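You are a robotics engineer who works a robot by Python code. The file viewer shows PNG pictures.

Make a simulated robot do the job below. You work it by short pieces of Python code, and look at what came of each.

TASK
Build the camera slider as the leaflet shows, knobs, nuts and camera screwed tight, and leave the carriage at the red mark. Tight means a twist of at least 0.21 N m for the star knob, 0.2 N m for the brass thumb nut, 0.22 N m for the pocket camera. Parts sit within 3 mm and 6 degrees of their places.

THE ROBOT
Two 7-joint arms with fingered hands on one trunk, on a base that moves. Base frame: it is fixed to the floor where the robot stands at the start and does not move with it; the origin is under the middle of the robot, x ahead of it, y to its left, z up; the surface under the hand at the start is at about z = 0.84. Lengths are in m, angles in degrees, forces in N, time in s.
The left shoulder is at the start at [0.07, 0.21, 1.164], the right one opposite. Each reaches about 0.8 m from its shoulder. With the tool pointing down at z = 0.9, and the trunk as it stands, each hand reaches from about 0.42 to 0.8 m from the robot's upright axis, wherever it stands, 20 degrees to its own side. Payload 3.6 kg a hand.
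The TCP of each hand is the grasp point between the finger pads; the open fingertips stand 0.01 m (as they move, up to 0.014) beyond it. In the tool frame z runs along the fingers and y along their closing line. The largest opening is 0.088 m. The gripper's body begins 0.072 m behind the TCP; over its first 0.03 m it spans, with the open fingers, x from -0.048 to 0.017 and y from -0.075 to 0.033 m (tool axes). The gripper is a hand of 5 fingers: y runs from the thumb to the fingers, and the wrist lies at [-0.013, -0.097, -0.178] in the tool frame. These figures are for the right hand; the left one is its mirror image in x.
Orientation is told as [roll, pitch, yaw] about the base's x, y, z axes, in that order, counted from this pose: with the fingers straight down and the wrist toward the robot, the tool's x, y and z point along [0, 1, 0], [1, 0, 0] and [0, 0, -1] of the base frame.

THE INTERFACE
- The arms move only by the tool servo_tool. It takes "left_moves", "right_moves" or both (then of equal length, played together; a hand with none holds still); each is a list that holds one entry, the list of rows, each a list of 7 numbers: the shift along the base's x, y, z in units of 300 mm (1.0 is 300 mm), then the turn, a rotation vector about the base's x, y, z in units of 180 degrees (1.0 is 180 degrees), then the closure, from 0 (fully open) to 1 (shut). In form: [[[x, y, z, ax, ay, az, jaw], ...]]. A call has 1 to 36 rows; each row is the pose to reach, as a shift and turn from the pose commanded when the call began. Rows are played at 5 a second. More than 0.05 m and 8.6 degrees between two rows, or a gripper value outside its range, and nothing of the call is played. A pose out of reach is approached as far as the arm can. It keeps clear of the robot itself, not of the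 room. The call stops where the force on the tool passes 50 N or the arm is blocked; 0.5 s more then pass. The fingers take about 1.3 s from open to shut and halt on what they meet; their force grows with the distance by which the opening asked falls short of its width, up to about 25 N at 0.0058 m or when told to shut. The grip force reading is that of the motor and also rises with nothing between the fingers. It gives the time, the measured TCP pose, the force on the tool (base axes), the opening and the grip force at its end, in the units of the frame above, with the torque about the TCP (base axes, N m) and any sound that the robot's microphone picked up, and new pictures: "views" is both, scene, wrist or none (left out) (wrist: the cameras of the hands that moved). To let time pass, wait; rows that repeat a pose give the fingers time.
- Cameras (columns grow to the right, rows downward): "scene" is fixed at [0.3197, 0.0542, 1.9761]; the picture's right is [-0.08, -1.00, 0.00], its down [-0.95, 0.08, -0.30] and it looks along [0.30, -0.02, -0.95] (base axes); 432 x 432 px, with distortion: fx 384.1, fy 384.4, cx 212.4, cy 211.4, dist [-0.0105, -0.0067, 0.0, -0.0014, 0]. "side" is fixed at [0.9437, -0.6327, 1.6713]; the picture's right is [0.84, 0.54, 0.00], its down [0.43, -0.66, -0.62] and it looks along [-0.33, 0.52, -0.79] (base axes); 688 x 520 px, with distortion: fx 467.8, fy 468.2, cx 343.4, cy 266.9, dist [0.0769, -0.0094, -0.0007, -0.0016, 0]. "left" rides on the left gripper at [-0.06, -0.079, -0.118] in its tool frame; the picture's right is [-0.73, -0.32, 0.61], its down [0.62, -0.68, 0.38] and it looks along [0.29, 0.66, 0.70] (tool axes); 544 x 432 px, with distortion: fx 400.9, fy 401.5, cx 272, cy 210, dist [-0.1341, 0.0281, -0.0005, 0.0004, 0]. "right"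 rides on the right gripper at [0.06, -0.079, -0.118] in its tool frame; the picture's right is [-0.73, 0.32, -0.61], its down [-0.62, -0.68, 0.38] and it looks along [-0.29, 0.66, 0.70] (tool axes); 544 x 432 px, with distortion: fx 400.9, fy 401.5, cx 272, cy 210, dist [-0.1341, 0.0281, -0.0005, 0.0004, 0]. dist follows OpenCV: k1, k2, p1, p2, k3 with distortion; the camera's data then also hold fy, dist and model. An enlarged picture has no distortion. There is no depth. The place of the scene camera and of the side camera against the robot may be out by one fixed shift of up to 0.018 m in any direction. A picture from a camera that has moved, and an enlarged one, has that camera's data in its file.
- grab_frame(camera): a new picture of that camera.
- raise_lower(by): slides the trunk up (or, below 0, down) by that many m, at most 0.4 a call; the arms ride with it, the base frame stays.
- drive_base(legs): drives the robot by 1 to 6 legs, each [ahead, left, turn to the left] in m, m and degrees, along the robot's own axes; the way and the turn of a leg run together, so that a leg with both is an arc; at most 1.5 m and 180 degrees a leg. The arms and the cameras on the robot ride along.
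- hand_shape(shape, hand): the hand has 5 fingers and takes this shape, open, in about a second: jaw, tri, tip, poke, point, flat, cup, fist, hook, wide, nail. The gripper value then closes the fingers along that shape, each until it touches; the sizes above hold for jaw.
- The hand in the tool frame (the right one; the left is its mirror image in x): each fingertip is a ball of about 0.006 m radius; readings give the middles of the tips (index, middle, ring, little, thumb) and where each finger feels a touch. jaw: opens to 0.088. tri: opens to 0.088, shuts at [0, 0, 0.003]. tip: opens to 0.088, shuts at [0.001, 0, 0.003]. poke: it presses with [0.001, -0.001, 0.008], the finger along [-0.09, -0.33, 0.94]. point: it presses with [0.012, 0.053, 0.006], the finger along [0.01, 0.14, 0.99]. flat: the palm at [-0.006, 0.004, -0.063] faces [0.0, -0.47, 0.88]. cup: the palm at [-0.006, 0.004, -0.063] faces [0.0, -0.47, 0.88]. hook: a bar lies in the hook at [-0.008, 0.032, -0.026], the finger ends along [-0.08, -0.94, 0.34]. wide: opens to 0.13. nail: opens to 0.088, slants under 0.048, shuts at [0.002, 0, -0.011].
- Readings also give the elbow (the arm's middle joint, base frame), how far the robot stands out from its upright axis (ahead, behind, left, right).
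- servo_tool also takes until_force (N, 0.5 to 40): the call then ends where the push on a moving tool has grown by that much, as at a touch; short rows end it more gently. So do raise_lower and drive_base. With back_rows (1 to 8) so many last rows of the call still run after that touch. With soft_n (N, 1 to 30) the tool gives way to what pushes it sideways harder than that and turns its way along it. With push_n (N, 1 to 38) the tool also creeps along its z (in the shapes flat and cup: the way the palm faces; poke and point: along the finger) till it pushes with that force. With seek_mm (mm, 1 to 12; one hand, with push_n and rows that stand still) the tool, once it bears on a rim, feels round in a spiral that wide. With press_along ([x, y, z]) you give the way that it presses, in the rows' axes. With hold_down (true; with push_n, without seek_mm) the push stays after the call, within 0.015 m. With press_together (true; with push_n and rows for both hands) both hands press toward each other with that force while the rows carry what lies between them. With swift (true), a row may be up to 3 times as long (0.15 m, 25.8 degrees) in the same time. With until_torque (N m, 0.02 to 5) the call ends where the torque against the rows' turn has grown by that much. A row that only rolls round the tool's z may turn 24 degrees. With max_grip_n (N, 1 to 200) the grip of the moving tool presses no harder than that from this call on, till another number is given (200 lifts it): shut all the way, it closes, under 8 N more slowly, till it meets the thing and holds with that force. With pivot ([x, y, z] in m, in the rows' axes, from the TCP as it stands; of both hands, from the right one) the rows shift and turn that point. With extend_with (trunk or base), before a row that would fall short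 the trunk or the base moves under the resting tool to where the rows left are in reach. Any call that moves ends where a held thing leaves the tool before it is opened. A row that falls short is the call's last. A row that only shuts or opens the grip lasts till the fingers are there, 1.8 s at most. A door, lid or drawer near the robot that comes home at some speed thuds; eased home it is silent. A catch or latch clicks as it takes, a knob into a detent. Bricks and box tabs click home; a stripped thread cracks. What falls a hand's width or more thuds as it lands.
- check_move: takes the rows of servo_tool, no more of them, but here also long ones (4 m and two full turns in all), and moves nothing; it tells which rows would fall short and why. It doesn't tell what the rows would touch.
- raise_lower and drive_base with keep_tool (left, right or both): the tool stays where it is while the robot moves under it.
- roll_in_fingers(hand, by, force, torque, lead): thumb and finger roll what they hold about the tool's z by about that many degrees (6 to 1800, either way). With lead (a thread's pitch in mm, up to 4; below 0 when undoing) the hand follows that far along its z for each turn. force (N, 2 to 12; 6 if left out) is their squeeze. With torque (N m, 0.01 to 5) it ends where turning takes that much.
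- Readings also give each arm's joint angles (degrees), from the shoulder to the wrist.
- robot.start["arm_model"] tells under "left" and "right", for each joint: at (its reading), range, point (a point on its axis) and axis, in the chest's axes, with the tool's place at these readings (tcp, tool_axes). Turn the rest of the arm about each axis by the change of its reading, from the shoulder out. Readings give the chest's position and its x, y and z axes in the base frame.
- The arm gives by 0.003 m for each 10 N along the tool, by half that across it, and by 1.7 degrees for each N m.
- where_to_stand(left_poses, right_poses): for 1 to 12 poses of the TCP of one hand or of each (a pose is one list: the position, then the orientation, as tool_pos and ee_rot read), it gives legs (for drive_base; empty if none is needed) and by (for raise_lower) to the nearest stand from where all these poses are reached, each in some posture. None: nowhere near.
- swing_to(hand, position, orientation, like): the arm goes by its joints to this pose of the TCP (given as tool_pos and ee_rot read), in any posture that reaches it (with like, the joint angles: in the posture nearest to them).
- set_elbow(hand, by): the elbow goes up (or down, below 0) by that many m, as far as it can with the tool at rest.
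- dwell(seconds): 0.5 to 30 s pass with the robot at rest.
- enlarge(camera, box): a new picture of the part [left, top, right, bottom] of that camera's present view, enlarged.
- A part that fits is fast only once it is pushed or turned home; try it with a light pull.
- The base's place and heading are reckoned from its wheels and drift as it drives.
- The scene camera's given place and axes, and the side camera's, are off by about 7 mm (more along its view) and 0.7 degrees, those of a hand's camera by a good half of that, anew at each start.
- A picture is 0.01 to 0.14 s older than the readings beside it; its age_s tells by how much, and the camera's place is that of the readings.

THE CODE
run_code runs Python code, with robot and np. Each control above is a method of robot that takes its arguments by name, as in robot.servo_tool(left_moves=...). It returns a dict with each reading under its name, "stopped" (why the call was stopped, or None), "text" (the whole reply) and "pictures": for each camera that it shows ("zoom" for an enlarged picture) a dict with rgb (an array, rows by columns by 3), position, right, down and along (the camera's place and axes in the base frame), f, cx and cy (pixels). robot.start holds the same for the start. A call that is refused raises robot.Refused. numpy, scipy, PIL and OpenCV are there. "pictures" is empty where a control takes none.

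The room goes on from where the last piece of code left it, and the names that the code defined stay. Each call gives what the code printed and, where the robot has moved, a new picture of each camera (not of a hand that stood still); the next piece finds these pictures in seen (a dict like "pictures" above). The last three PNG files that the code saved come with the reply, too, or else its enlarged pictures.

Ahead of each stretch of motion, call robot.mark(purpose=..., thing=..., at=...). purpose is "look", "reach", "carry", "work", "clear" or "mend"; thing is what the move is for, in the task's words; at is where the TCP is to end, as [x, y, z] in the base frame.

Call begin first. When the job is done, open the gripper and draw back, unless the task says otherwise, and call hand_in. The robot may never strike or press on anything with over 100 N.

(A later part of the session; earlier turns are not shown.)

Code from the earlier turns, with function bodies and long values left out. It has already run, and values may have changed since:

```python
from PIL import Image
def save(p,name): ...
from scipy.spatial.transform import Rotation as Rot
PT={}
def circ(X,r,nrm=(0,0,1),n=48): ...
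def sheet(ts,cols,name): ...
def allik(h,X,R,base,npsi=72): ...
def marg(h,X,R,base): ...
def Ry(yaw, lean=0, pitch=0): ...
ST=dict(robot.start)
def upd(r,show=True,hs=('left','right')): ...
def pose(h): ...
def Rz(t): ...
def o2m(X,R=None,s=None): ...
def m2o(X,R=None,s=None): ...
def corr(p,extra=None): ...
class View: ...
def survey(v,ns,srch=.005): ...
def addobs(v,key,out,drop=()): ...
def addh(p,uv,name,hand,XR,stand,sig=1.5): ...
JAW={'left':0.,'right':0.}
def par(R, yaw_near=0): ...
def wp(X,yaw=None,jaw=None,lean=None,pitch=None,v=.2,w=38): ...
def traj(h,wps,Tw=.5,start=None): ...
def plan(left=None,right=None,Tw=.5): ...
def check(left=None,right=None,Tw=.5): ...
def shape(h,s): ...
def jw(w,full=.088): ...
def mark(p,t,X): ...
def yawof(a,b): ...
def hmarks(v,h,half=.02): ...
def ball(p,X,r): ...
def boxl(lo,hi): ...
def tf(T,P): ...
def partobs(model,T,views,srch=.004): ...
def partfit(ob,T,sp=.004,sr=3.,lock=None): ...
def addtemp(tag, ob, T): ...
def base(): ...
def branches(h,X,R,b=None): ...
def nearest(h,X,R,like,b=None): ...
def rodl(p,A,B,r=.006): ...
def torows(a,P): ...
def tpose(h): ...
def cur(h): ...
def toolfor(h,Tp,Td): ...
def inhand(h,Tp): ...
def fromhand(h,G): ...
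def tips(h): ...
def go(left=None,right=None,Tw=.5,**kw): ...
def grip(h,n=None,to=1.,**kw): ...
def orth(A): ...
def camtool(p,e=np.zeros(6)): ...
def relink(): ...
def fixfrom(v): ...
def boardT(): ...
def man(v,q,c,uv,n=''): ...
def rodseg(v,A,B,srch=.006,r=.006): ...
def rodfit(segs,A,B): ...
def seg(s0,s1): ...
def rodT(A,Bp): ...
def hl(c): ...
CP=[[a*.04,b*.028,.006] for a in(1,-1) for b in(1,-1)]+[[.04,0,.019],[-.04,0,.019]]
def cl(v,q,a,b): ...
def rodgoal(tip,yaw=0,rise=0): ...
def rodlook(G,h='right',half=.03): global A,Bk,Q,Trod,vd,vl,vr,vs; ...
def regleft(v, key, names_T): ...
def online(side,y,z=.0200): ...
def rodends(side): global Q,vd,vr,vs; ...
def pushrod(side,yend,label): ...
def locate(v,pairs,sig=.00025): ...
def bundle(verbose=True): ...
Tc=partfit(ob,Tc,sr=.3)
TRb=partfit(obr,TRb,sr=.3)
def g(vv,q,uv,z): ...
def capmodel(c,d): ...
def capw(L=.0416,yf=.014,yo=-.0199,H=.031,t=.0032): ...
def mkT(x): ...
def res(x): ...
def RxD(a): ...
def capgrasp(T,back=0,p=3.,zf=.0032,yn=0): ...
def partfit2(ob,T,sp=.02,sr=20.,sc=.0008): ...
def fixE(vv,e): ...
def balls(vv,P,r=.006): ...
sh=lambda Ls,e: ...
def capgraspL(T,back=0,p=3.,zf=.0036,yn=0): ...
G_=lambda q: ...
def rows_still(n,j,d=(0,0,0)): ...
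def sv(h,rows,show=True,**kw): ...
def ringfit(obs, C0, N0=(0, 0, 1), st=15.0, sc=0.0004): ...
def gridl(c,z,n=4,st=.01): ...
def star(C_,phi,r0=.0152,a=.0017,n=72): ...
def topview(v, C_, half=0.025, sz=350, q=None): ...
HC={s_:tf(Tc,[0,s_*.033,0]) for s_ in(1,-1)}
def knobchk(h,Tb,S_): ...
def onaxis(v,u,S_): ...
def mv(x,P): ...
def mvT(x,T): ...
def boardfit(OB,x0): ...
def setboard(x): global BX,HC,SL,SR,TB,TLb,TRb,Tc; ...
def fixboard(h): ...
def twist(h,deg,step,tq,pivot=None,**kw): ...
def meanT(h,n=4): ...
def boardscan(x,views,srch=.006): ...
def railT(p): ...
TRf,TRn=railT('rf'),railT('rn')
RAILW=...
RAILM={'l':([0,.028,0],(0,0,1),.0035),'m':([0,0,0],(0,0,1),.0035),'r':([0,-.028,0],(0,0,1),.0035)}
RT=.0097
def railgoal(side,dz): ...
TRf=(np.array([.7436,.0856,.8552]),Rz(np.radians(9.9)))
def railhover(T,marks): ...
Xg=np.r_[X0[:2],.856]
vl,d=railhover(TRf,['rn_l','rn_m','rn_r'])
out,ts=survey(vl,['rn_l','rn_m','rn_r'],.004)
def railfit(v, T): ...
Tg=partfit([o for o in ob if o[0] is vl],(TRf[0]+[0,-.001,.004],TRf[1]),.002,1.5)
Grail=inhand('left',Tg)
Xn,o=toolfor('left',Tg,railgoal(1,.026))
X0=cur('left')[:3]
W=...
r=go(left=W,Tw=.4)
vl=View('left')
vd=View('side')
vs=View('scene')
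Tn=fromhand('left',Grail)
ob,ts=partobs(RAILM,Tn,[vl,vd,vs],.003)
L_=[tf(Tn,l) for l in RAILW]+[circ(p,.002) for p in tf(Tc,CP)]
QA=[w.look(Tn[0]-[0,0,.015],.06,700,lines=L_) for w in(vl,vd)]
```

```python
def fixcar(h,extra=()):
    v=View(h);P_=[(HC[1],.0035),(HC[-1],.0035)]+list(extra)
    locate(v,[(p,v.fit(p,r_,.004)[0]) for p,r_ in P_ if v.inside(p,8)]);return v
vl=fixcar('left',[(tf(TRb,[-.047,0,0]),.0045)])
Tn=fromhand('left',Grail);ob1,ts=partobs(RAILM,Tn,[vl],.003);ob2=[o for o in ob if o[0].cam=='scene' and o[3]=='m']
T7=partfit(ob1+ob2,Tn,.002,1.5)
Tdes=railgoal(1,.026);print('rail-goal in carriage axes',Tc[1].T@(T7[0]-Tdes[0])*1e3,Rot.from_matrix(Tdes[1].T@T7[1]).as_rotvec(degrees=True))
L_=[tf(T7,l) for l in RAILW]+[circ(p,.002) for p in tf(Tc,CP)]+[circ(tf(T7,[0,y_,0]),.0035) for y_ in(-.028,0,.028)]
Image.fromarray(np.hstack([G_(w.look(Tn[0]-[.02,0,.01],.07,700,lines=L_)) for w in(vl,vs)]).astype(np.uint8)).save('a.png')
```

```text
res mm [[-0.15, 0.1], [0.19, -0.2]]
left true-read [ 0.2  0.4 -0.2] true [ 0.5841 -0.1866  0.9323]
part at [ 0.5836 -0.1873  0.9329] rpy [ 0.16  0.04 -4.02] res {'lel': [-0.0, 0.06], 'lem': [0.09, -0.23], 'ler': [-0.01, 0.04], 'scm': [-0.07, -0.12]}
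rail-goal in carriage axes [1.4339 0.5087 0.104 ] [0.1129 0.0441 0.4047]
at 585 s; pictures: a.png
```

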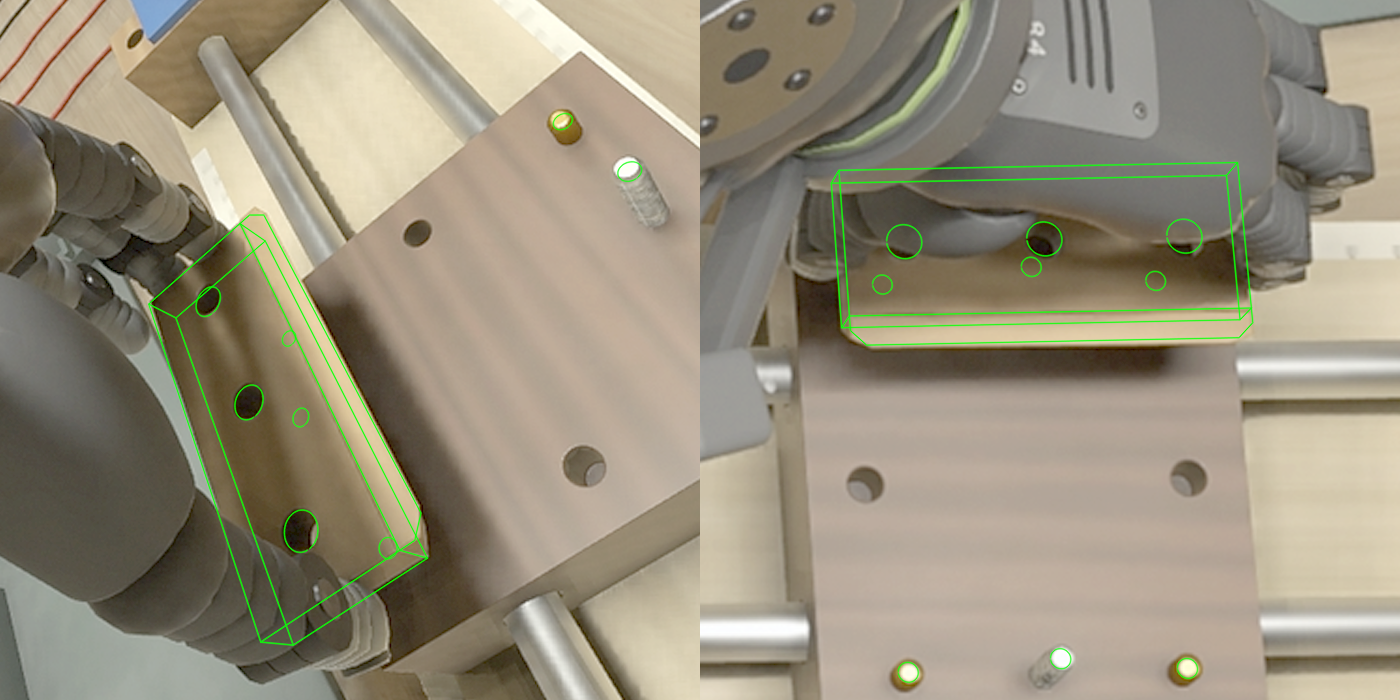

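```python
Grail=inhand('left',T7)
Xn,o=toolfor('left',T7,railgoal(1,.0235));Xe=Xn-[0,0,.0235]
mark('carry','dovetail rail',Xe)
r=go(left=[wp(Xn,v=.006,**o),wp(Xe,v=.018)],Tw=.3,until_force=2.5)
vl=fixcar('left',[(tf(TRb,[-.047,0,0]),.0045)]);vs=View('scene');Tn=fromhand('left',Grail);print('above seat',Tc[1].T@(Tn[0]-railgoal(1,0)[0])*1e3)
L_=[tf(railgoal(1,0),l) for l in RAILW]
Image.fromarray(np.hstack([G_(w.look(Tn[0]-[.01,0,.0],.06,700,lines=L_)) for w in(vl,vs)]).astype(np.uint8)).save('a.png')
```

```text
t 587.7 stopped: None
  left [0.5831, -0.1862, 0.9066] [0.1, -0.9, -94.7] F [1.4, 0.3, -0.5] T [-0.02, -0.04, 0.02] w 0.0718 g 7.7 q [86.5, 22.1, -103.7, 95.1, 104.2, -40.9, -31.1]
   | left_touch: [[-0.0049, 0.0409, 0.0008], [0.0093, 0.041, 0.0031], -, -, [-0.0007, -0.0393, 0.0013]]
   | left joints allow a turn about the tool's z of: [70.0, -10.0]
res mm [[-0.01, 0.09], [0.07, -0.18]]
left true-read [-0.2 -0.7 -0.2] true [ 0.5829 -0.1869  0.9064]
above seat [0.1929 0.1519 0.2362]
at 588 s; pictures: scene, left, side, a.png
```

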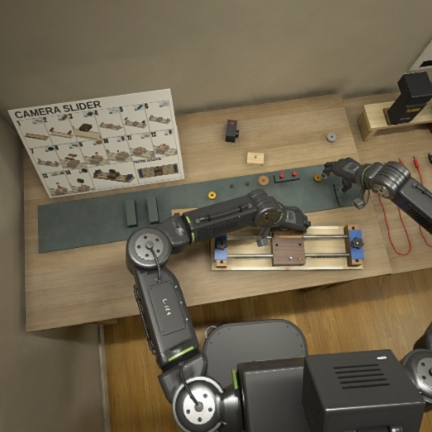

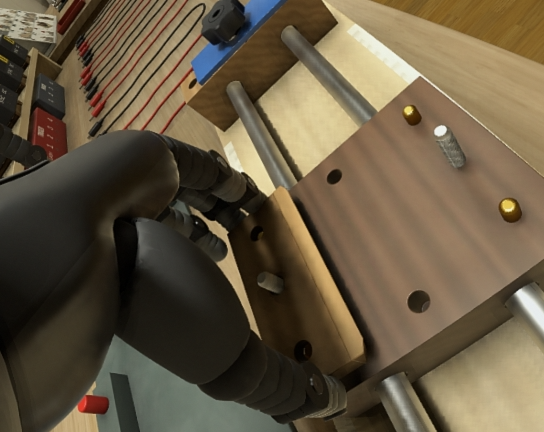

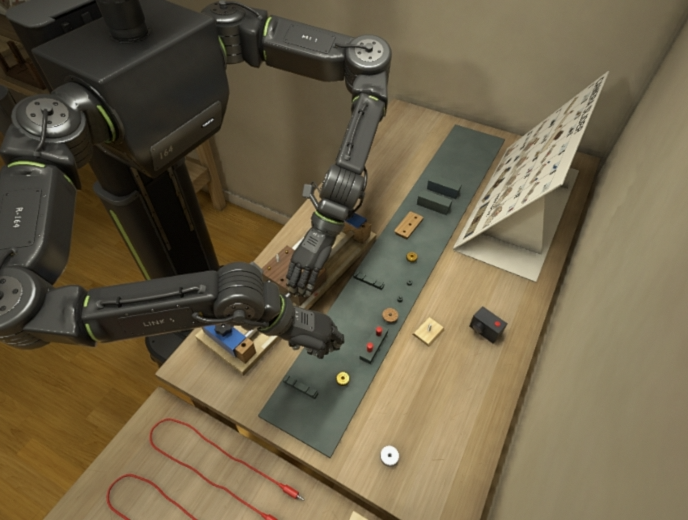

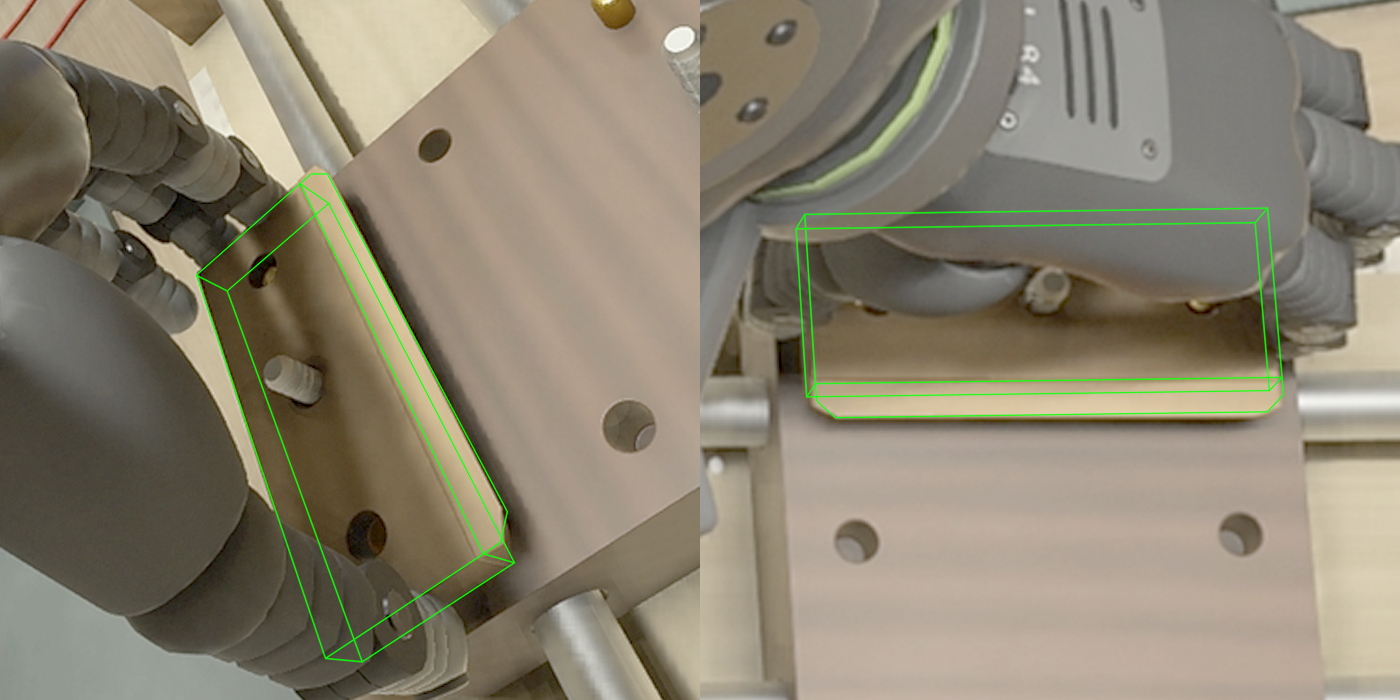

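```python
print(RAILW,RT);print(RAILM);print(TRn);print(Grail);print(cur('left'),cur('right'));print(PT.keys())
vs=View('side');vc=View('scene');vl=View('left')
a=vs.look([.62,-.12,.87],.25,700)['rgb'];b=vc.look([.65,-.12,.87],.3,700)['rgb']
sheet([a,b],'s.png')
```

```text
[array([[-0.015 , -0.04  , -0.0097],
       [-0.015 ,  0.04  , -0.0097],
       [ 0.015 ,  0.04  , -0.0097],
       [ 0.015 , -0.04  , -0.0097],
       [-0.015 , -0.04  , -0.0097]]), array([[-0.015, -0.04 ,  0.   ],
       [-0.015,  0.04 ,  0.   ],
       [ 0.015,  0.04 ,  0.   ],
       [ 0.015, -0.04 ,  0.   ],
       [-0.015, -0.04 ,  0.   ]]), array([[-0.015 , -0.04  , -0.0097],
       [-0.015 , -0.04  ,  0.    ]]), array([[-0.015 ,  0.04  , -0.0097],
       [-0.015 ,  0.04  ,  0.    ]]), array([[ 0.015 , -0.04  , -0.0097],
       [ 0.015 , -0.04  ,  0.    ]]), array([[ 0.015 ,  0.04  , -0.0097],
       [ 0.015 ,  0.04  ,  0.    ]]), array([[-0.015, -0.04 ,  0.   ],
       [-0.018, -0.04 ,  0.   ],
       [-0.021, -0.037,  0.   ],
       [-0.021,  0.037,  0.   ],
       [-0.018,  0.04 ,  0.   ],
       [-0.015,  0.04 ,  0.   ]])] 0.0097
{'l': ([0, 0.028, 0], (0, 0, 1), 0.0035), 'm': ([0, 0, 0], (0, 0, 1), 0.0035), 'r': ([0, -0.028, 0], (0, 0, 1), 0.0035)}
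(array([0.6745, 0.1036, 0.8552]), array([[ 0.9997,  0.0262,  0.    ],
       [-0.0262,  0.9997,  0.    ],
       [ 0.    ,  0.    ,  1.    ]]))
(array([-0.0005,  0.0007, -0.0006]), array([[ 1.    , -0.0024,  0.0015],
       [-0.0024, -0.9999,  0.016 ],
       [ 0.0015, -0.016 , -0.9999]]))
[  0.5829  -0.1869   0.9064 -94.6659   0.0026  -0.7137   1.    ] [ 0.701  -0.3311  0.9519 35.2     0.3     0.2     0.4773]
dict_keys(['bFL', 'bFR', 'bNL', 'bNR', 'button', 'capA', 'capB', 'car_l', 'car_r', 'cork', 'dFL', 'dFR', 'dNL', 'dNR', 'ebA_f', 'ebA_m', 'ebA_n', 'ebB_f', 'ebB_m', 'ebB_n', 'knobL', 'knobR', 'mFR', 'mNL', 'mNR', 'mkF', 'mkN', 'nutL', 'nutR', 'rf_l', 'rf_m', 'rf_r', 'rn_l', 'rn_m', 'rn_r', 'sL', 'sR', 'spacer', 'w1', 'w2', 'ca_A_n', 'ca_B0_f', 'ca_B0_n', 'ca_B0_rf', 'ca_B1_n', 'ca_B1_ln', 'ca_R_f', 'ca_R_n', 'ca_R_lf'])
Traceback (most recent call last):
  File "code204", line 4, in <module>
    sheet([a,b],'s.png')
    ~~~~~^^^^^^^^^^^^^^^
TypeError: sheet() missing 1 required positional argument: 'name'
at 588 s; pictures: 1388_zoom.png, 1389_zoom.png
```

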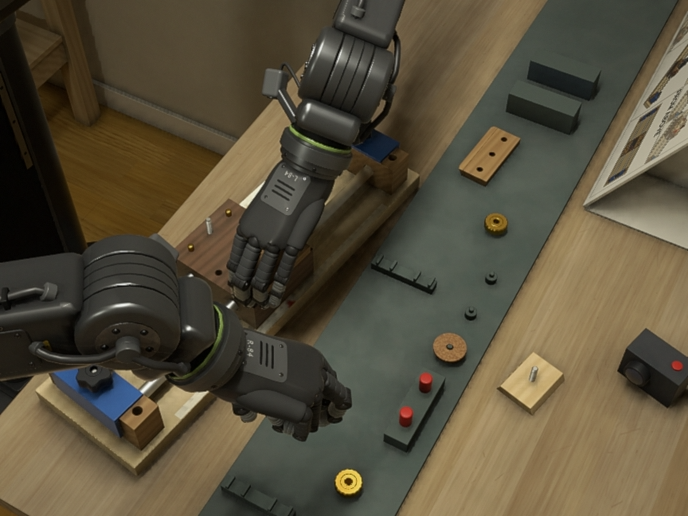

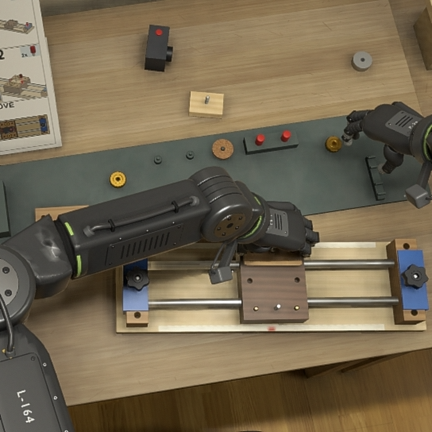

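```python
b=base();print(b,ST['stands out'])
Xp=tf(TRn,[-.005,0,.001]);Xg=tf(Tc,[-.04+.005,0,RT])
sN=tf(Tc,[-.04,0,.018]);sF=tf(Tc,[.04,0,.018])
for dz in(0,.05,.1,.14,.18,.2):
    bb=(b[0],b[1],b[2],b[3]+dz)
    print(dz,'pick',[int(marg('left',Xp+[0,0,z],Ry(88.4),bb)) for z in(0,.03,.08)],'place',int(marg('left',Xg,Ry(-94.5),bb)))
    print('    nutL L',{y:int(marg('left',PT['nutL'],Ry(y),bb)) for y in(-90,-60,-30,0,30)},'nutR R',{y:int(marg('right',PT['nutR'],Ry(y),bb)) for y in(-30,0,30,60,90)})
    print('    studN L',{y:int(marg('left',sN,Ry(y),bb)) for y in(-180,-150,-120,-90,-60,-30,0,30)})
    print('    studF R',{y:int(marg('right',sF,Ry(y),bb)) for y in(-60,-30,0,30,60,90,120,150,180)})
```

```text
(np.float64(0.13569997677021192), np.float64(-0.12549997967107232), np.float64(1.5267158425909673e-06), 1.1867) [0.625, 0.267, 0.365, 0.518]
0 pick [4, 3, 1] place 31
    nutL L {-90: 26, -60: 43, -30: 42, 0: 29, 30: 17} nutR R {-30: 21, 0: 33, 30: 45, 60: 40, 90: 15}
    studN L {-180: 10, -150: 23, -120: 36, -90: 28, -60: 19, -30: 16, 0: 13, 30: 6}
    studF R {-60: 8, -30: 10, 0: 15, 30: 19, 60: 26, 90: 37, 120: 26, 150: 12, 180: 1}
0.05 pick [5, 5, 3] place 35
    nutL L {-90: 27, -60: 45, -30: 46, 0: 32, 30: 19} nutR R {-30: 23, 0: 36, 30: 48, 60: 41, 90: -99}
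    studN L {-180: 12, -150: 24, -120: 37, -90: 32, -60: 23, -30: 19, 0: 11, 30: 5}
    studF R {-60: 6, -30: 8, 0: 14, 30: 23, 60: 30, 90: 39, 120: 28, 150: 14, 180: 4}
0.1 pick [6, 6, 5] place 41
    nutL L {-90: 16, -60: 45, -30: 49, 0: 35, 30: 21} nutR R {-30: 26, 0: 40, 30: 49, 60: 30, 90: -99}
    studN L {-180: 12, -150: 25, -120: 37, -90: 37, -60: 28, -30: 17, 0: 10, 30: 3}
    studF R {-60: 6, -30: 8, 0: 14, 30: 28, 60: 35, 90: 41, 120: 29, 150: 15, 180: 5}
0.14 pick [8, 6, 6] place 44
    nutL L {-90: -99, -60: 35, -30: 51, 0: 38, 30: 23} nutR R {-30: 29, 0: 44, 30: 40, 60: 14, 90: -99}
    studN L {-180: 12, -150: 24, -120: 37, -90: 42, -60: 34, -30: 18, 0: 8, 30: 3}
    studF R {-60: 6, -30: 8, 0: 14, 30: 32, 60: 41, 90: 43, 120: 29, 150: 16, 180: 4}
0.18 pick [10, 9, 6] place 44
    nutL L {-90: -99, -60: 20, -30: 41, 0: 42, 30: 27} nutR R {-30: 33, 0: 38, 30: 27, 60: -99, 90: -99}
    studN L {-180: 10, -150: 24, -120: 38, -90: 44, -60: 39, -30: 19, 0: 7, 30: 2}
    studF R {-60: 6, -30: 8, 0: 15, 30: 35, 60: 47, 90: 46, 120: 31, 150: 15, 180: 4}
0.2 pick [12, 10, 7] place 43
    nutL L {-90: -99, -60: 6, -30: 35, 0: 41, 30: 29} nutR R {-30: 25, 0: 31, 30: 18, 60: -99, 90: -99}
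    studN L {-180: 9, -150: 24, -120: 37, -90: 44, -60: 40, -30: 21, 0: 8, 30: 3}
    studF R {-60: 6, -30: 9, 0: 17, 30: 37, 60: 50, 90: 46, 120: 31, 150: 15, 180: 2}
at 588 s; pictures: none, as the robot has not moved
```

```python
X=cur('left')[:3];mark('clear','far dovetail rail',X+[0,0,.14])
JAW['left']=jw(.079);grip('left',to=0.)
r=robot.raise_lower(by=.14);upd(r)
Xp=tf(TRn,[-.005,0,0])
W=[wp([.64,-.03,1.0],yaw=5,pitch=0,lean=0,jaw=0),wp(Xp+[0,0,.045],yaw=70),wp(Xp+[0,0,.020],yaw=88.5,v=.08)]
check(left=W)
vs=View('side');save(vs.look(tf(Tc,[0,0,0]),.08,800),'a.png')
```

```text
t 592.9 stopped: None
  left [0.5833, -0.186, 0.9068] [0.1, -0.9, -94.8] F [0.5, -0.1, 0.1] T [-0.02, -0.05, 0.0] w 0.0796 g 0.0 q [86.5, 22.1, -103.6, 95.0, 104.2, -41.0, -31.2]
   | left_mean force: [0.07, 0.0, 0.05]
   | right_mean force: [0.04, 0.07, 0.16]
   | left joints allow a turn about the tool's z of: [70.0, -10.0]
   tips [[-0.0044, 0.0484, 0.0024], [0.009, 0.05, 0.0033], [0.0241, 0.0499, 0.001], [0.0354, 0.0478, -0.0164], [0.0003, -0.0507, 0.0015]]
t 595.1 stopped: None
  left [0.5815, -0.1867, 1.0457] [0.0, -0.7, -94.8] F [0.0, -0.2, 0.0] T [0.03, -0.02, 0.01] w 0.0796 g 0.0 q [90.2, 21.2, -108.5, 95.2, 108.7, -37.4, -32.8]
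  right [0.7004, -0.331, 1.0885] [0.3, 0.2, 35.2] F [-0.6, 0.1, -0.5] T [-0.01, -0.03, 0.01] w 0.0461 g 0.1 q [69.0, 54.5, -71.5, 98.7, 73.5, -56.2, 8.1]
27 rows: every row is in reach
left fingertips at the last pose, as now bent (base frame): [[0.677, 0.152, 0.874], [0.663, 0.153, 0.874], [0.648, 0.154, 0.876], [0.636, 0.152, 0.893], [0.669, 0.052, 0.875]]
at 596 s; pictures: scene, right, left, side, a.png
```

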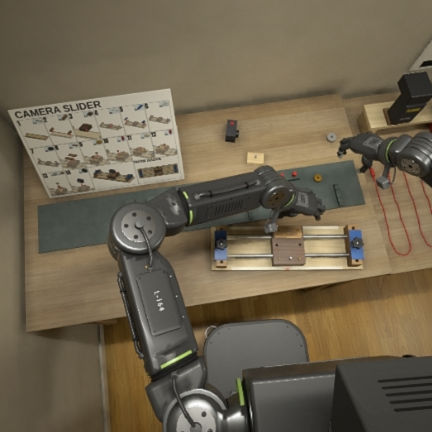

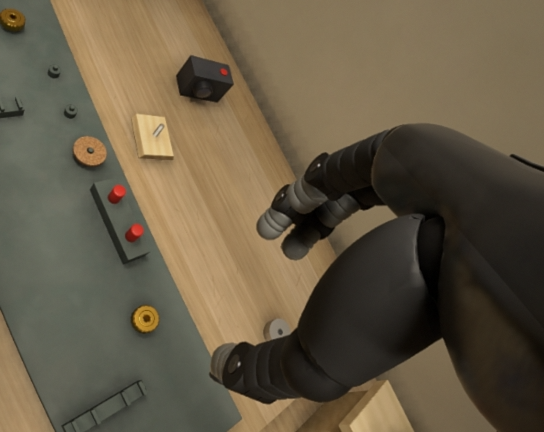

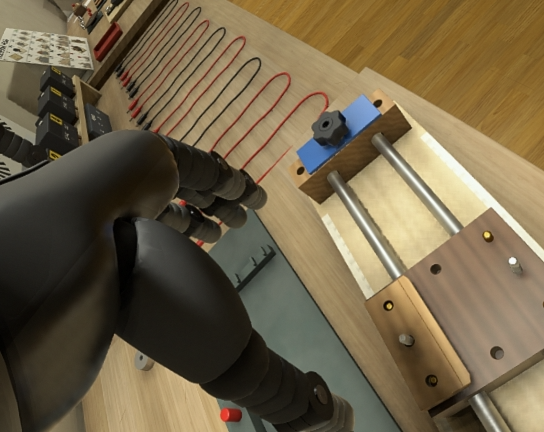

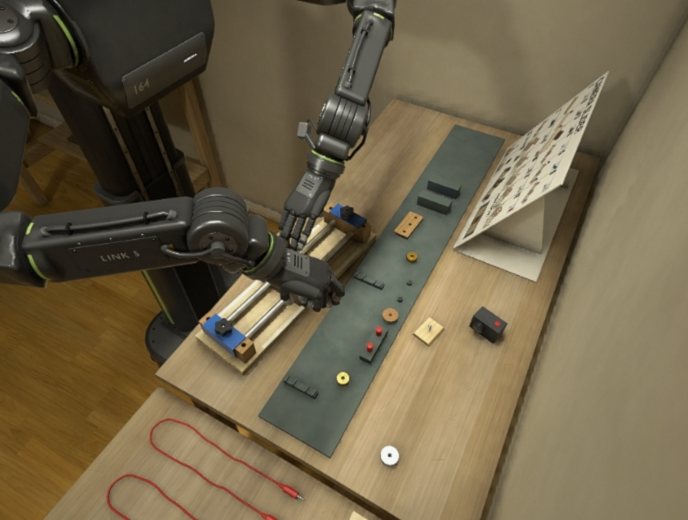

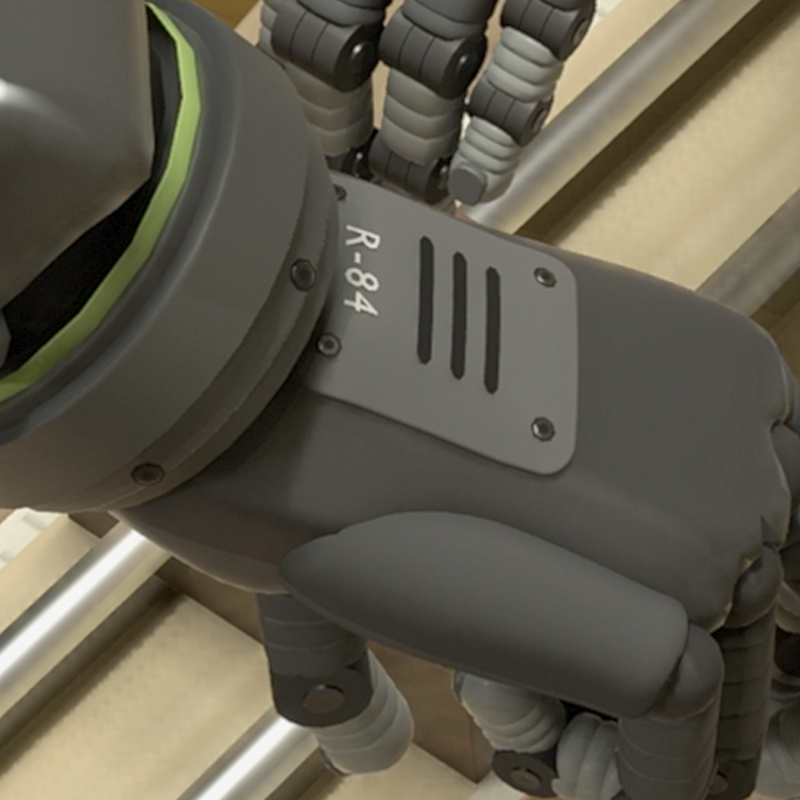

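```python
mark('reach','near dovetail rail',Xp+[0,0,.001])
W=[wp([.64,-.03,1.0],yaw=5,pitch=0,lean=0,jaw=0),wp(Xp+[0,0,.045],yaw=70),wp(Xp+[0,0,.016],yaw=88.5,v=.08)]
r=go(left=W)
vl=View('left');ob,ts=partobs(RAILM,TRn,[vl,View('side'),View('scene')]);sheet(ts,6,'a.png')
save(vl.look(TRn[0],.07,800,lines=[tf(TRn,l) for l in RAILW]),'b.png')
```

```text
t 601.6 stopped: None
  left [0.6711, 0.1036, 0.8715] [0.6, -0.1, 88.5] F [-0.1, -0.2, -0.5] T [0.01, -0.01, 0.01] w 0.0796 g 0.1 q [76.7, 18.6, -124.6, 65.8, 70.2, -80.2, 148.8]
   | left joints allow a turn about the tool's z of: [200.0, -30.0]
at 604 s; pictures: scene, left, side, a.png, b.png
```

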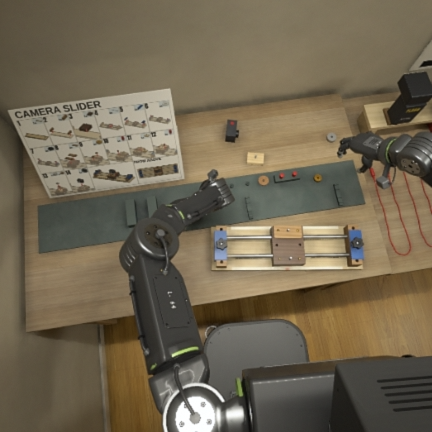

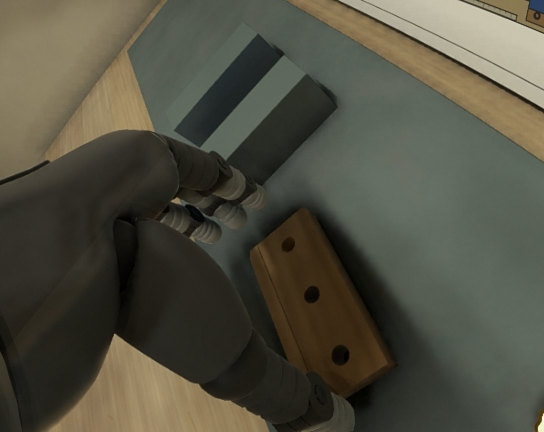

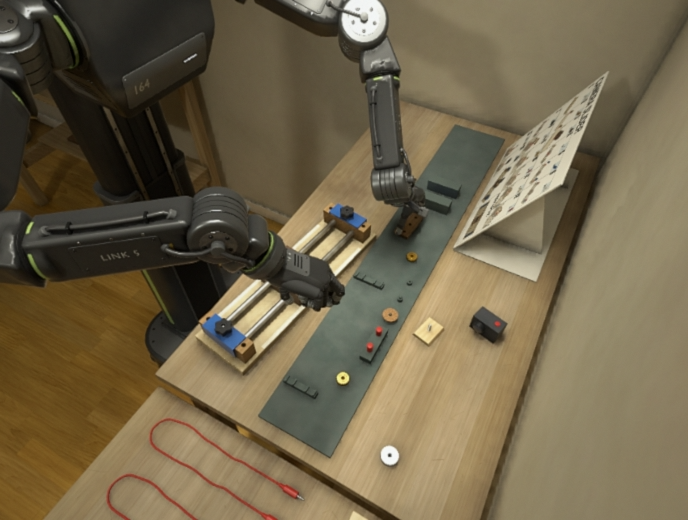

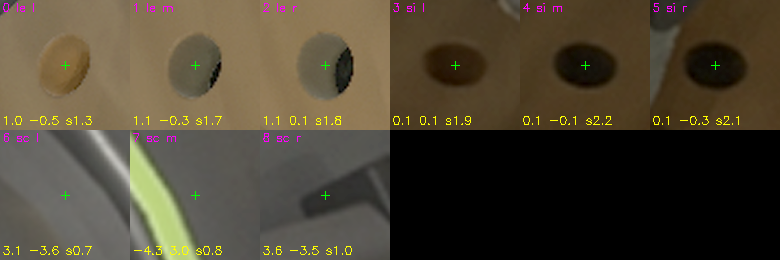

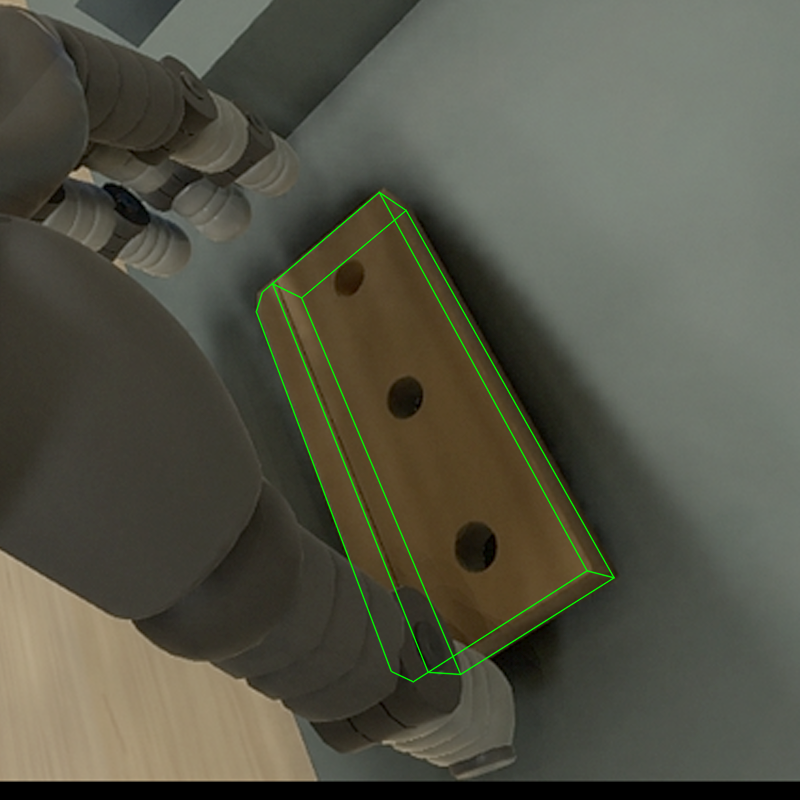

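```python
vl,d=railhover(TRn,['rn_l','rn_m','rn_r','nutL'])
print(cur('left'))
check(left=[wp(np.r_[Xp[:2],.856],yaw=88.5,lean=0,pitch=0,v=.04)])
```

```text
res mm [[-0.02, 0.32], [-0.03, -0.0], [-0.01, -0.22]]
left true-read [-0.4  0.8  1.9] true [0.6707 0.1044 0.8734]
[[  0.6  49.   15.9]
 [-12.8  50.7  15.2]
 [-27.8  50.6  17.6]
 [-39.   48.5  35.1]
 [ -4.3 -50.1  16.7]]
[ 0.6707  0.1044  0.8734 88.3801  0.6107 -0.0906  0.    ]
5 rows: every row is in reach
left fingertips at the last pose, as now bent (base frame): [[0.676, 0.151, 0.853], [0.662, 0.153, 0.852], [0.647, 0.153, 0.854], [0.634, 0.151, 0.871], [0.668, 0.052, 0.854]]
at 606 s; pictures: scene, side, 1408_zoom.png, 1409_zoom.png, 1410_zoom.png
```

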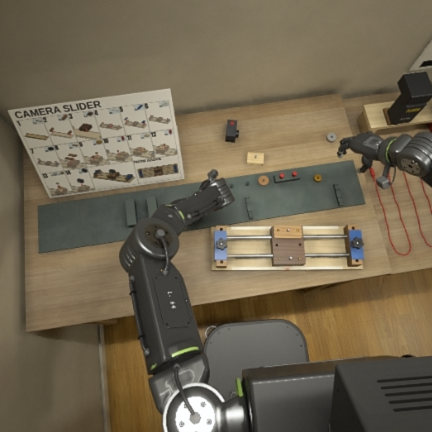

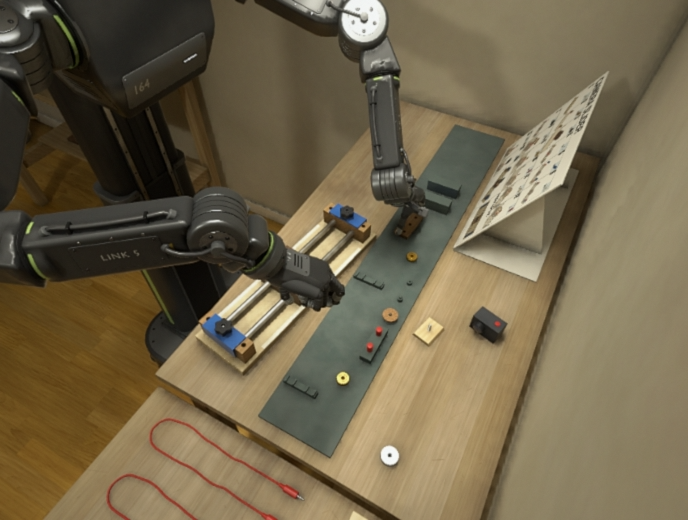

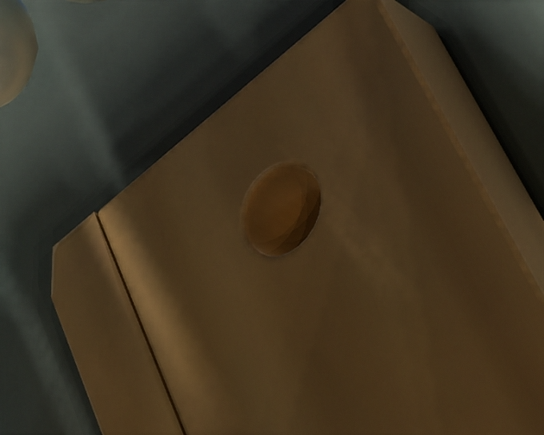

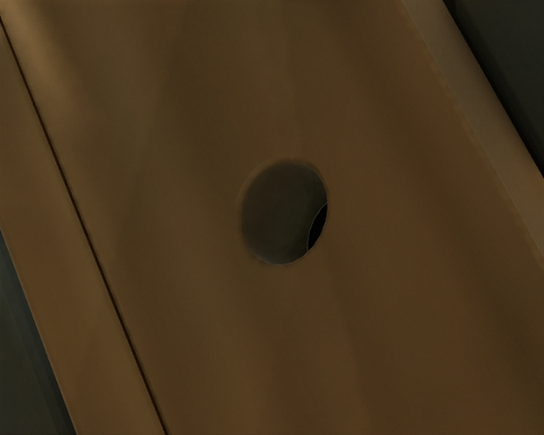

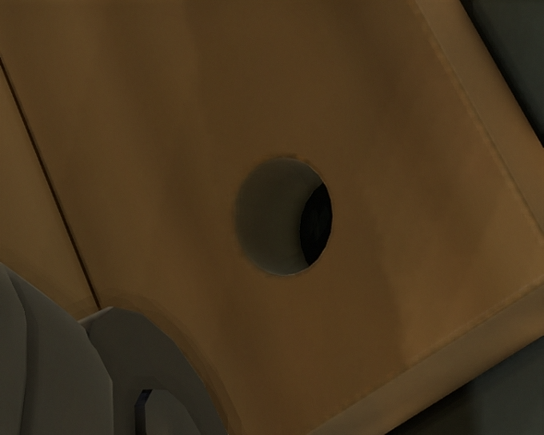

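```python
r=go(left=[wp(np.r_[Xp[:2],.8565],yaw=88.5,lean=0,pitch=0,v=.05)])
r=sv('left',rows_still(5,0.),push_n=3)
d=(tips('left')-TRn[0])@TRn[1];print((d*1e3).round(1))
r=sv('left',rows_still(4,1.),push_n=3,max_grip_n=8)
print(r['left_fingertips'])
```

```text
t 609.8 stopped: None
  left [0.6696, 0.1034, 0.8563] [-0.3, -0.2, 88.3] F [0.1, 0.1, -0.3] T [-0.04, 0.01, -0.04] w 0.0796 g 0.0 q [74.5, 17.5, -124.7, 63.5, 68.8, -78.6, 149.6]
   | left joints allow a turn about the tool's z of: [200.0, -30.0]
t 611.0 stopped: None
  left [0.6698, 0.1047, 0.8549] [-0.2, -0.5, 88.4] F [-0.4, 0.3, 1.8] T [0.1, 0.04, 0.01] w 0.0794 g 0.1 q [74.2, 17.2, -124.7, 62.8, 68.8, -78.8, 149.5]
   | left_mean force: [-0.06, -0.08, 1.59]
   | left_touch: [-, [0.0094, 0.0536, 0.0093], -, -, -]
   | right_mean force: [0.03, 0.03, -0.25]
   | left joints allow a turn about the tool's z of: [200.0, -30.0]
[[ -0.2  49.4  -2.2]
 [-13.5  51.7  -2.9]
 [-28.7  50.9  -0.9]
 [-40.1  48.7  16.4]
 [ -5.1 -49.7  -2.2]]
t 612.7 stopped: None
  left [0.6698, 0.1045, 0.8554] [-0.3, -0.5, 88.4] F [1.1, 0.5, 4.9] T [0.17, -0.01, 0.01] w 0.076 g 7.8 q [74.2, 17.2, -124.6, 62.9, 68.8, -78.8, 149.4]
   | left_mean force: [-0.01, 0.6, 3.56]
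   | left_touch: [[-0.0064, 0.0408, 0.0011], [0.0091, 0.0439, 0.0074], -, -, [0.0001, -0.039, 0.0017]]
   | right_mean force: [-0.12, -0.29, -0.04]
   | left joints allow a turn about the tool's z of: [200.0, -30.0]
[[-0.0048, 0.0447, 0.0028], [0.0085, 0.0457, 0.0023], [0.0232, 0.038, -0.0002], [0.036, 0.0391, -0.0123], [0.0012, -0.0442, 0.0028]]
at 613 s; pictures: scene, left, side
```

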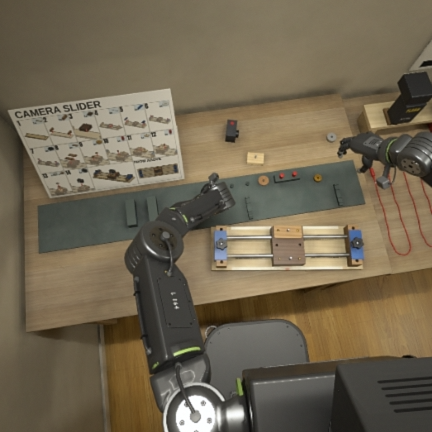

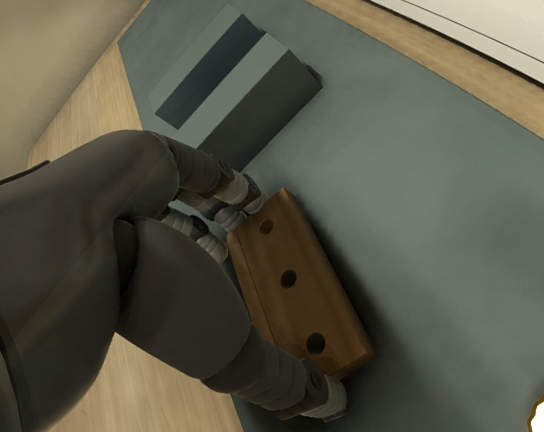

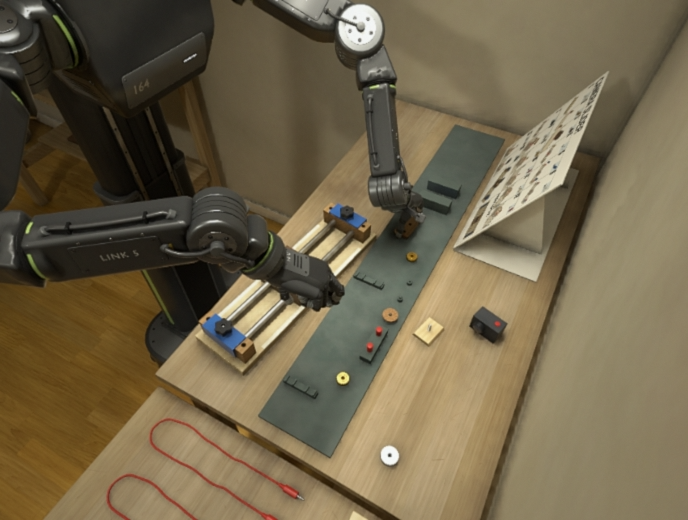

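```python
Xg,Rg=railgoal(-1,0.);mark('carry','near dovetail rail',Xg+[.005,0,0])
X=cur('left')[:3];r=go(left=[wp(X+[0,0,.008],v=.03)])
print(r['left_fingertips'])
vl=View('left');T0=(TRn[0]+[0,0,.007],TRn[1]);ob,ts=partobs(RAILM,T0,[vl,View('side')]);sheet(ts,6,'a.png')
T1,E=partfit2(ob,T0,sp=.004,sr=3)
save(vl.look(T1[0],.07,800,lines=[tf(T1,l) for l in RAILW]),'b.png')
```

```text
t 613.9 stopped: None
  left [0.6704, 0.1034, 0.8609] [-0.3, -0.2, 88.3] F [-0.7, 0.7, -0.6] T [-0.01, 0.0, -0.03] w 0.0748 g 7.8 q [75.1, 18.1, -124.4, 64.7, 68.8, -79.3, 149.8]
   | left_touch: [[-0.0059, 0.0397, 0.0013], [0.0087, 0.0399, 0.0031], -, -, [-0.0006, -0.04, 0.0004]]
   | left joints allow a turn about the tool's z of: [200.0, -30.0]
[[-0.0046, 0.0439, 0.0028], [0.0085, 0.0457, 0.0023], [0.0232, 0.038, -0.0002], [0.036, 0.0391, -0.0123], [-0.0008, -0.0431, 0.0017]]
part at [0.6758 0.1017 0.8625] rpy [-2.84 -0.03 -2.9 ] cam err {'left': [-1.1, -1.3, -1.0]} res {'lel': [0.89, -0.09], 'lem': [-0.03, -0.03], 'ler': [-0.83, 0.31], 'sil': [-0.76, -1.34], 'sim': [0.64, 1.07], 'sir': [0.27, 0.17]}
at 614 s; pictures: scene, left, side, a.png, b.png
```

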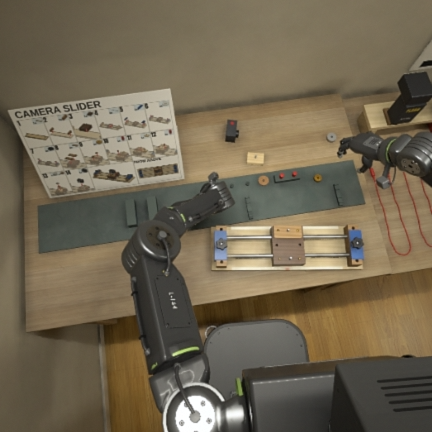

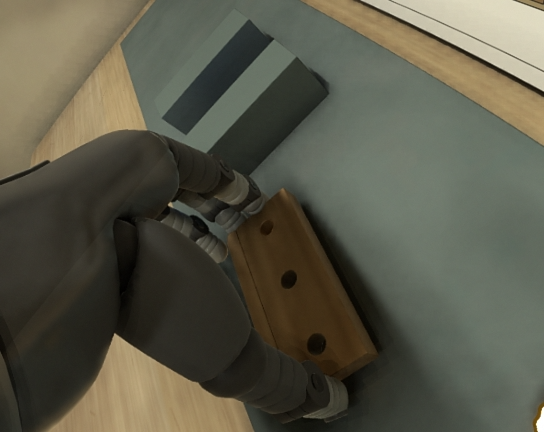

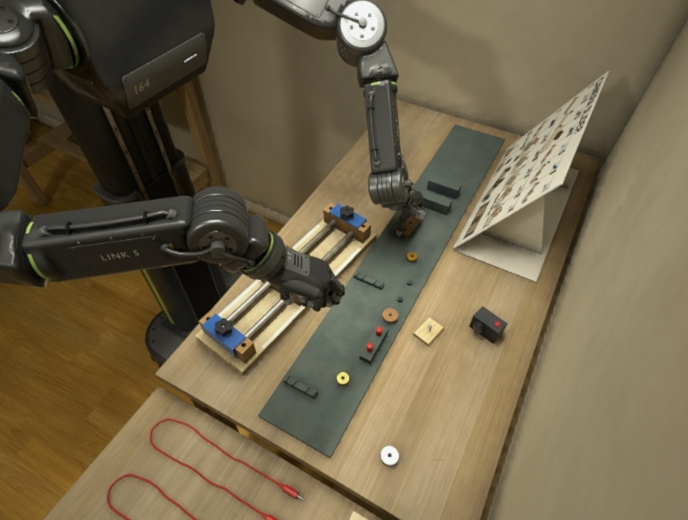

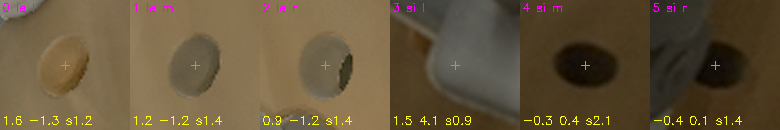

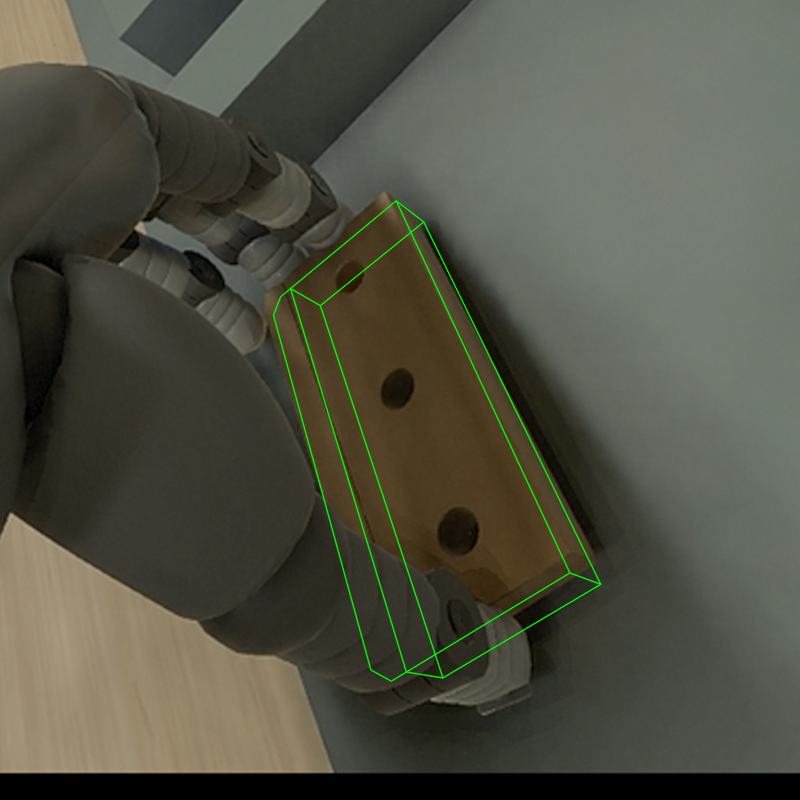

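```python
T1,E=partfit2([ob[i] for i in(0,1,2,4)],T0,sp=.004,sr=1.5)
fixE(vl,E['left']);Gn=inhand('left',T1);print(Gn)
Xn,o=toolfor('left',T1,railgoal(-1,.028));print(Xn,o)
o['yaw']=o['yaw'] if o['yaw']<0 else o['yaw']-360
X=cur('left')[:3]
W=[wp(X+[-.005,-.01,.05],yaw=70,v=.12),wp([.60,-.05,.985],yaw=-10,v=.14),wp(Xn+[0,0,.025],yaw=o['yaw']+10,lean=o['lean'],pitch=o['pitch'],v=.14),wp(Xn,v=.06,**o)]
check(left=W)
```

```text
part at [0.6741 0.1044 0.8606] rpy [ 0.36  0.   -2.39] cam err {'left': [-1.4, -0.5, 0.1]} res {'lel': [-0.04, 0.06], 'lem': [-0.01, 0.08], 'ler': [-0.04, -0.03], 'sim': [0.15, 0.03]}
left true [0.6689 0.1036 0.862 ]
(array([-0.0051,  0.0009,  0.0014]), array([[-0.9999, -0.0148, -0.0052],
       [-0.0148,  0.9999, -0.0025],
       [ 0.0053, -0.0024, -1.    ]]))
[ 0.5076 -0.1809  0.9361] {'yaw': np.float64(266.4286086163637), 'lean': np.float64(-0.2993148051277807), 'pitch': np.float64(0.18713111775240074)}
28 rows: every row is in reach
left fingertips at the last pose, as now bent (base frame): [[0.501, -0.225, 0.932], [0.514, -0.227, 0.932], [0.529, -0.221, 0.935], [0.542, -0.223, 0.947], [0.511, -0.137, 0.934]]
at 614 s; pictures: scene, side
```

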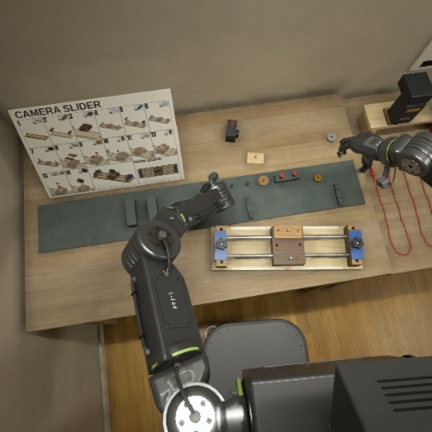

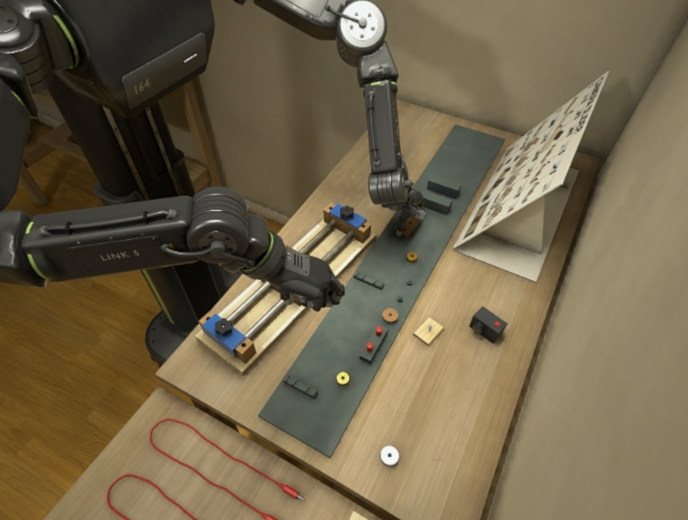

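```python
r=go(left=W)
vl=fixcar('left');T0=fromhand('left',Gn);ob,ts=partobs(RAILM,T0,[vl]);T1=partfit(ob,T0,sp=.002,sr=1.)
G=railgoal(-1,0);print('err mm',((T1[0]-G[0])*1e3).round(1),np.degrees(Rot.from_matrix(T1[1]@G[1].T).as_rotvec()).round(2))
sheet(ts,3,'a.png')
save(vl.look(Tc[0]+[-.02,0,.01],.08,900,lines=[tf(T1,l) for l in RAILW]+[tf(railgoal(1,0),l) for l in RAILW]+[circ(HC[1],.0035),circ(HC[-1],.0035)]),'b.png')
```

```text
t 619.8 stopped: None
  left [0.5094, -0.1826, 0.9363] [-0.5, 0.2, -93.0] F [-0.1, -0.2, 0.6] T [0.0, 0.0, 0.02] w 0.0735 g 7.8 q [98.2, 4.4, -143.2, 101.7, 28.1, -0.6, 61.1]
   | left_touch: [[-0.0061, 0.0403, 0.0006], [0.0083, 0.0411, 0.0033], -, -, [0.0011, -0.0392, 0.0004]]
   | left joints allow a turn about the tool's z of: [130.0, -160.0]
res mm [[-3.27, -0.23], [2.04, 1.08]]
left true-read [ 2.1 -0.2 -5.8] true [ 0.5115 -0.1828  0.9305]
part at [ 0.5063 -0.1828  0.9304] rpy [  0.12  -0.19 175.56] res {'lel': [-0.08, 0.12], 'lem': [0.2, -0.11], 'ler': [-0.11, -0.01]}
err mm [ 3.9 -1.3 23.7] [-0.15  0.21 -0.02]
at 620 s; pictures: scene, left, side, a.png, b.png
```

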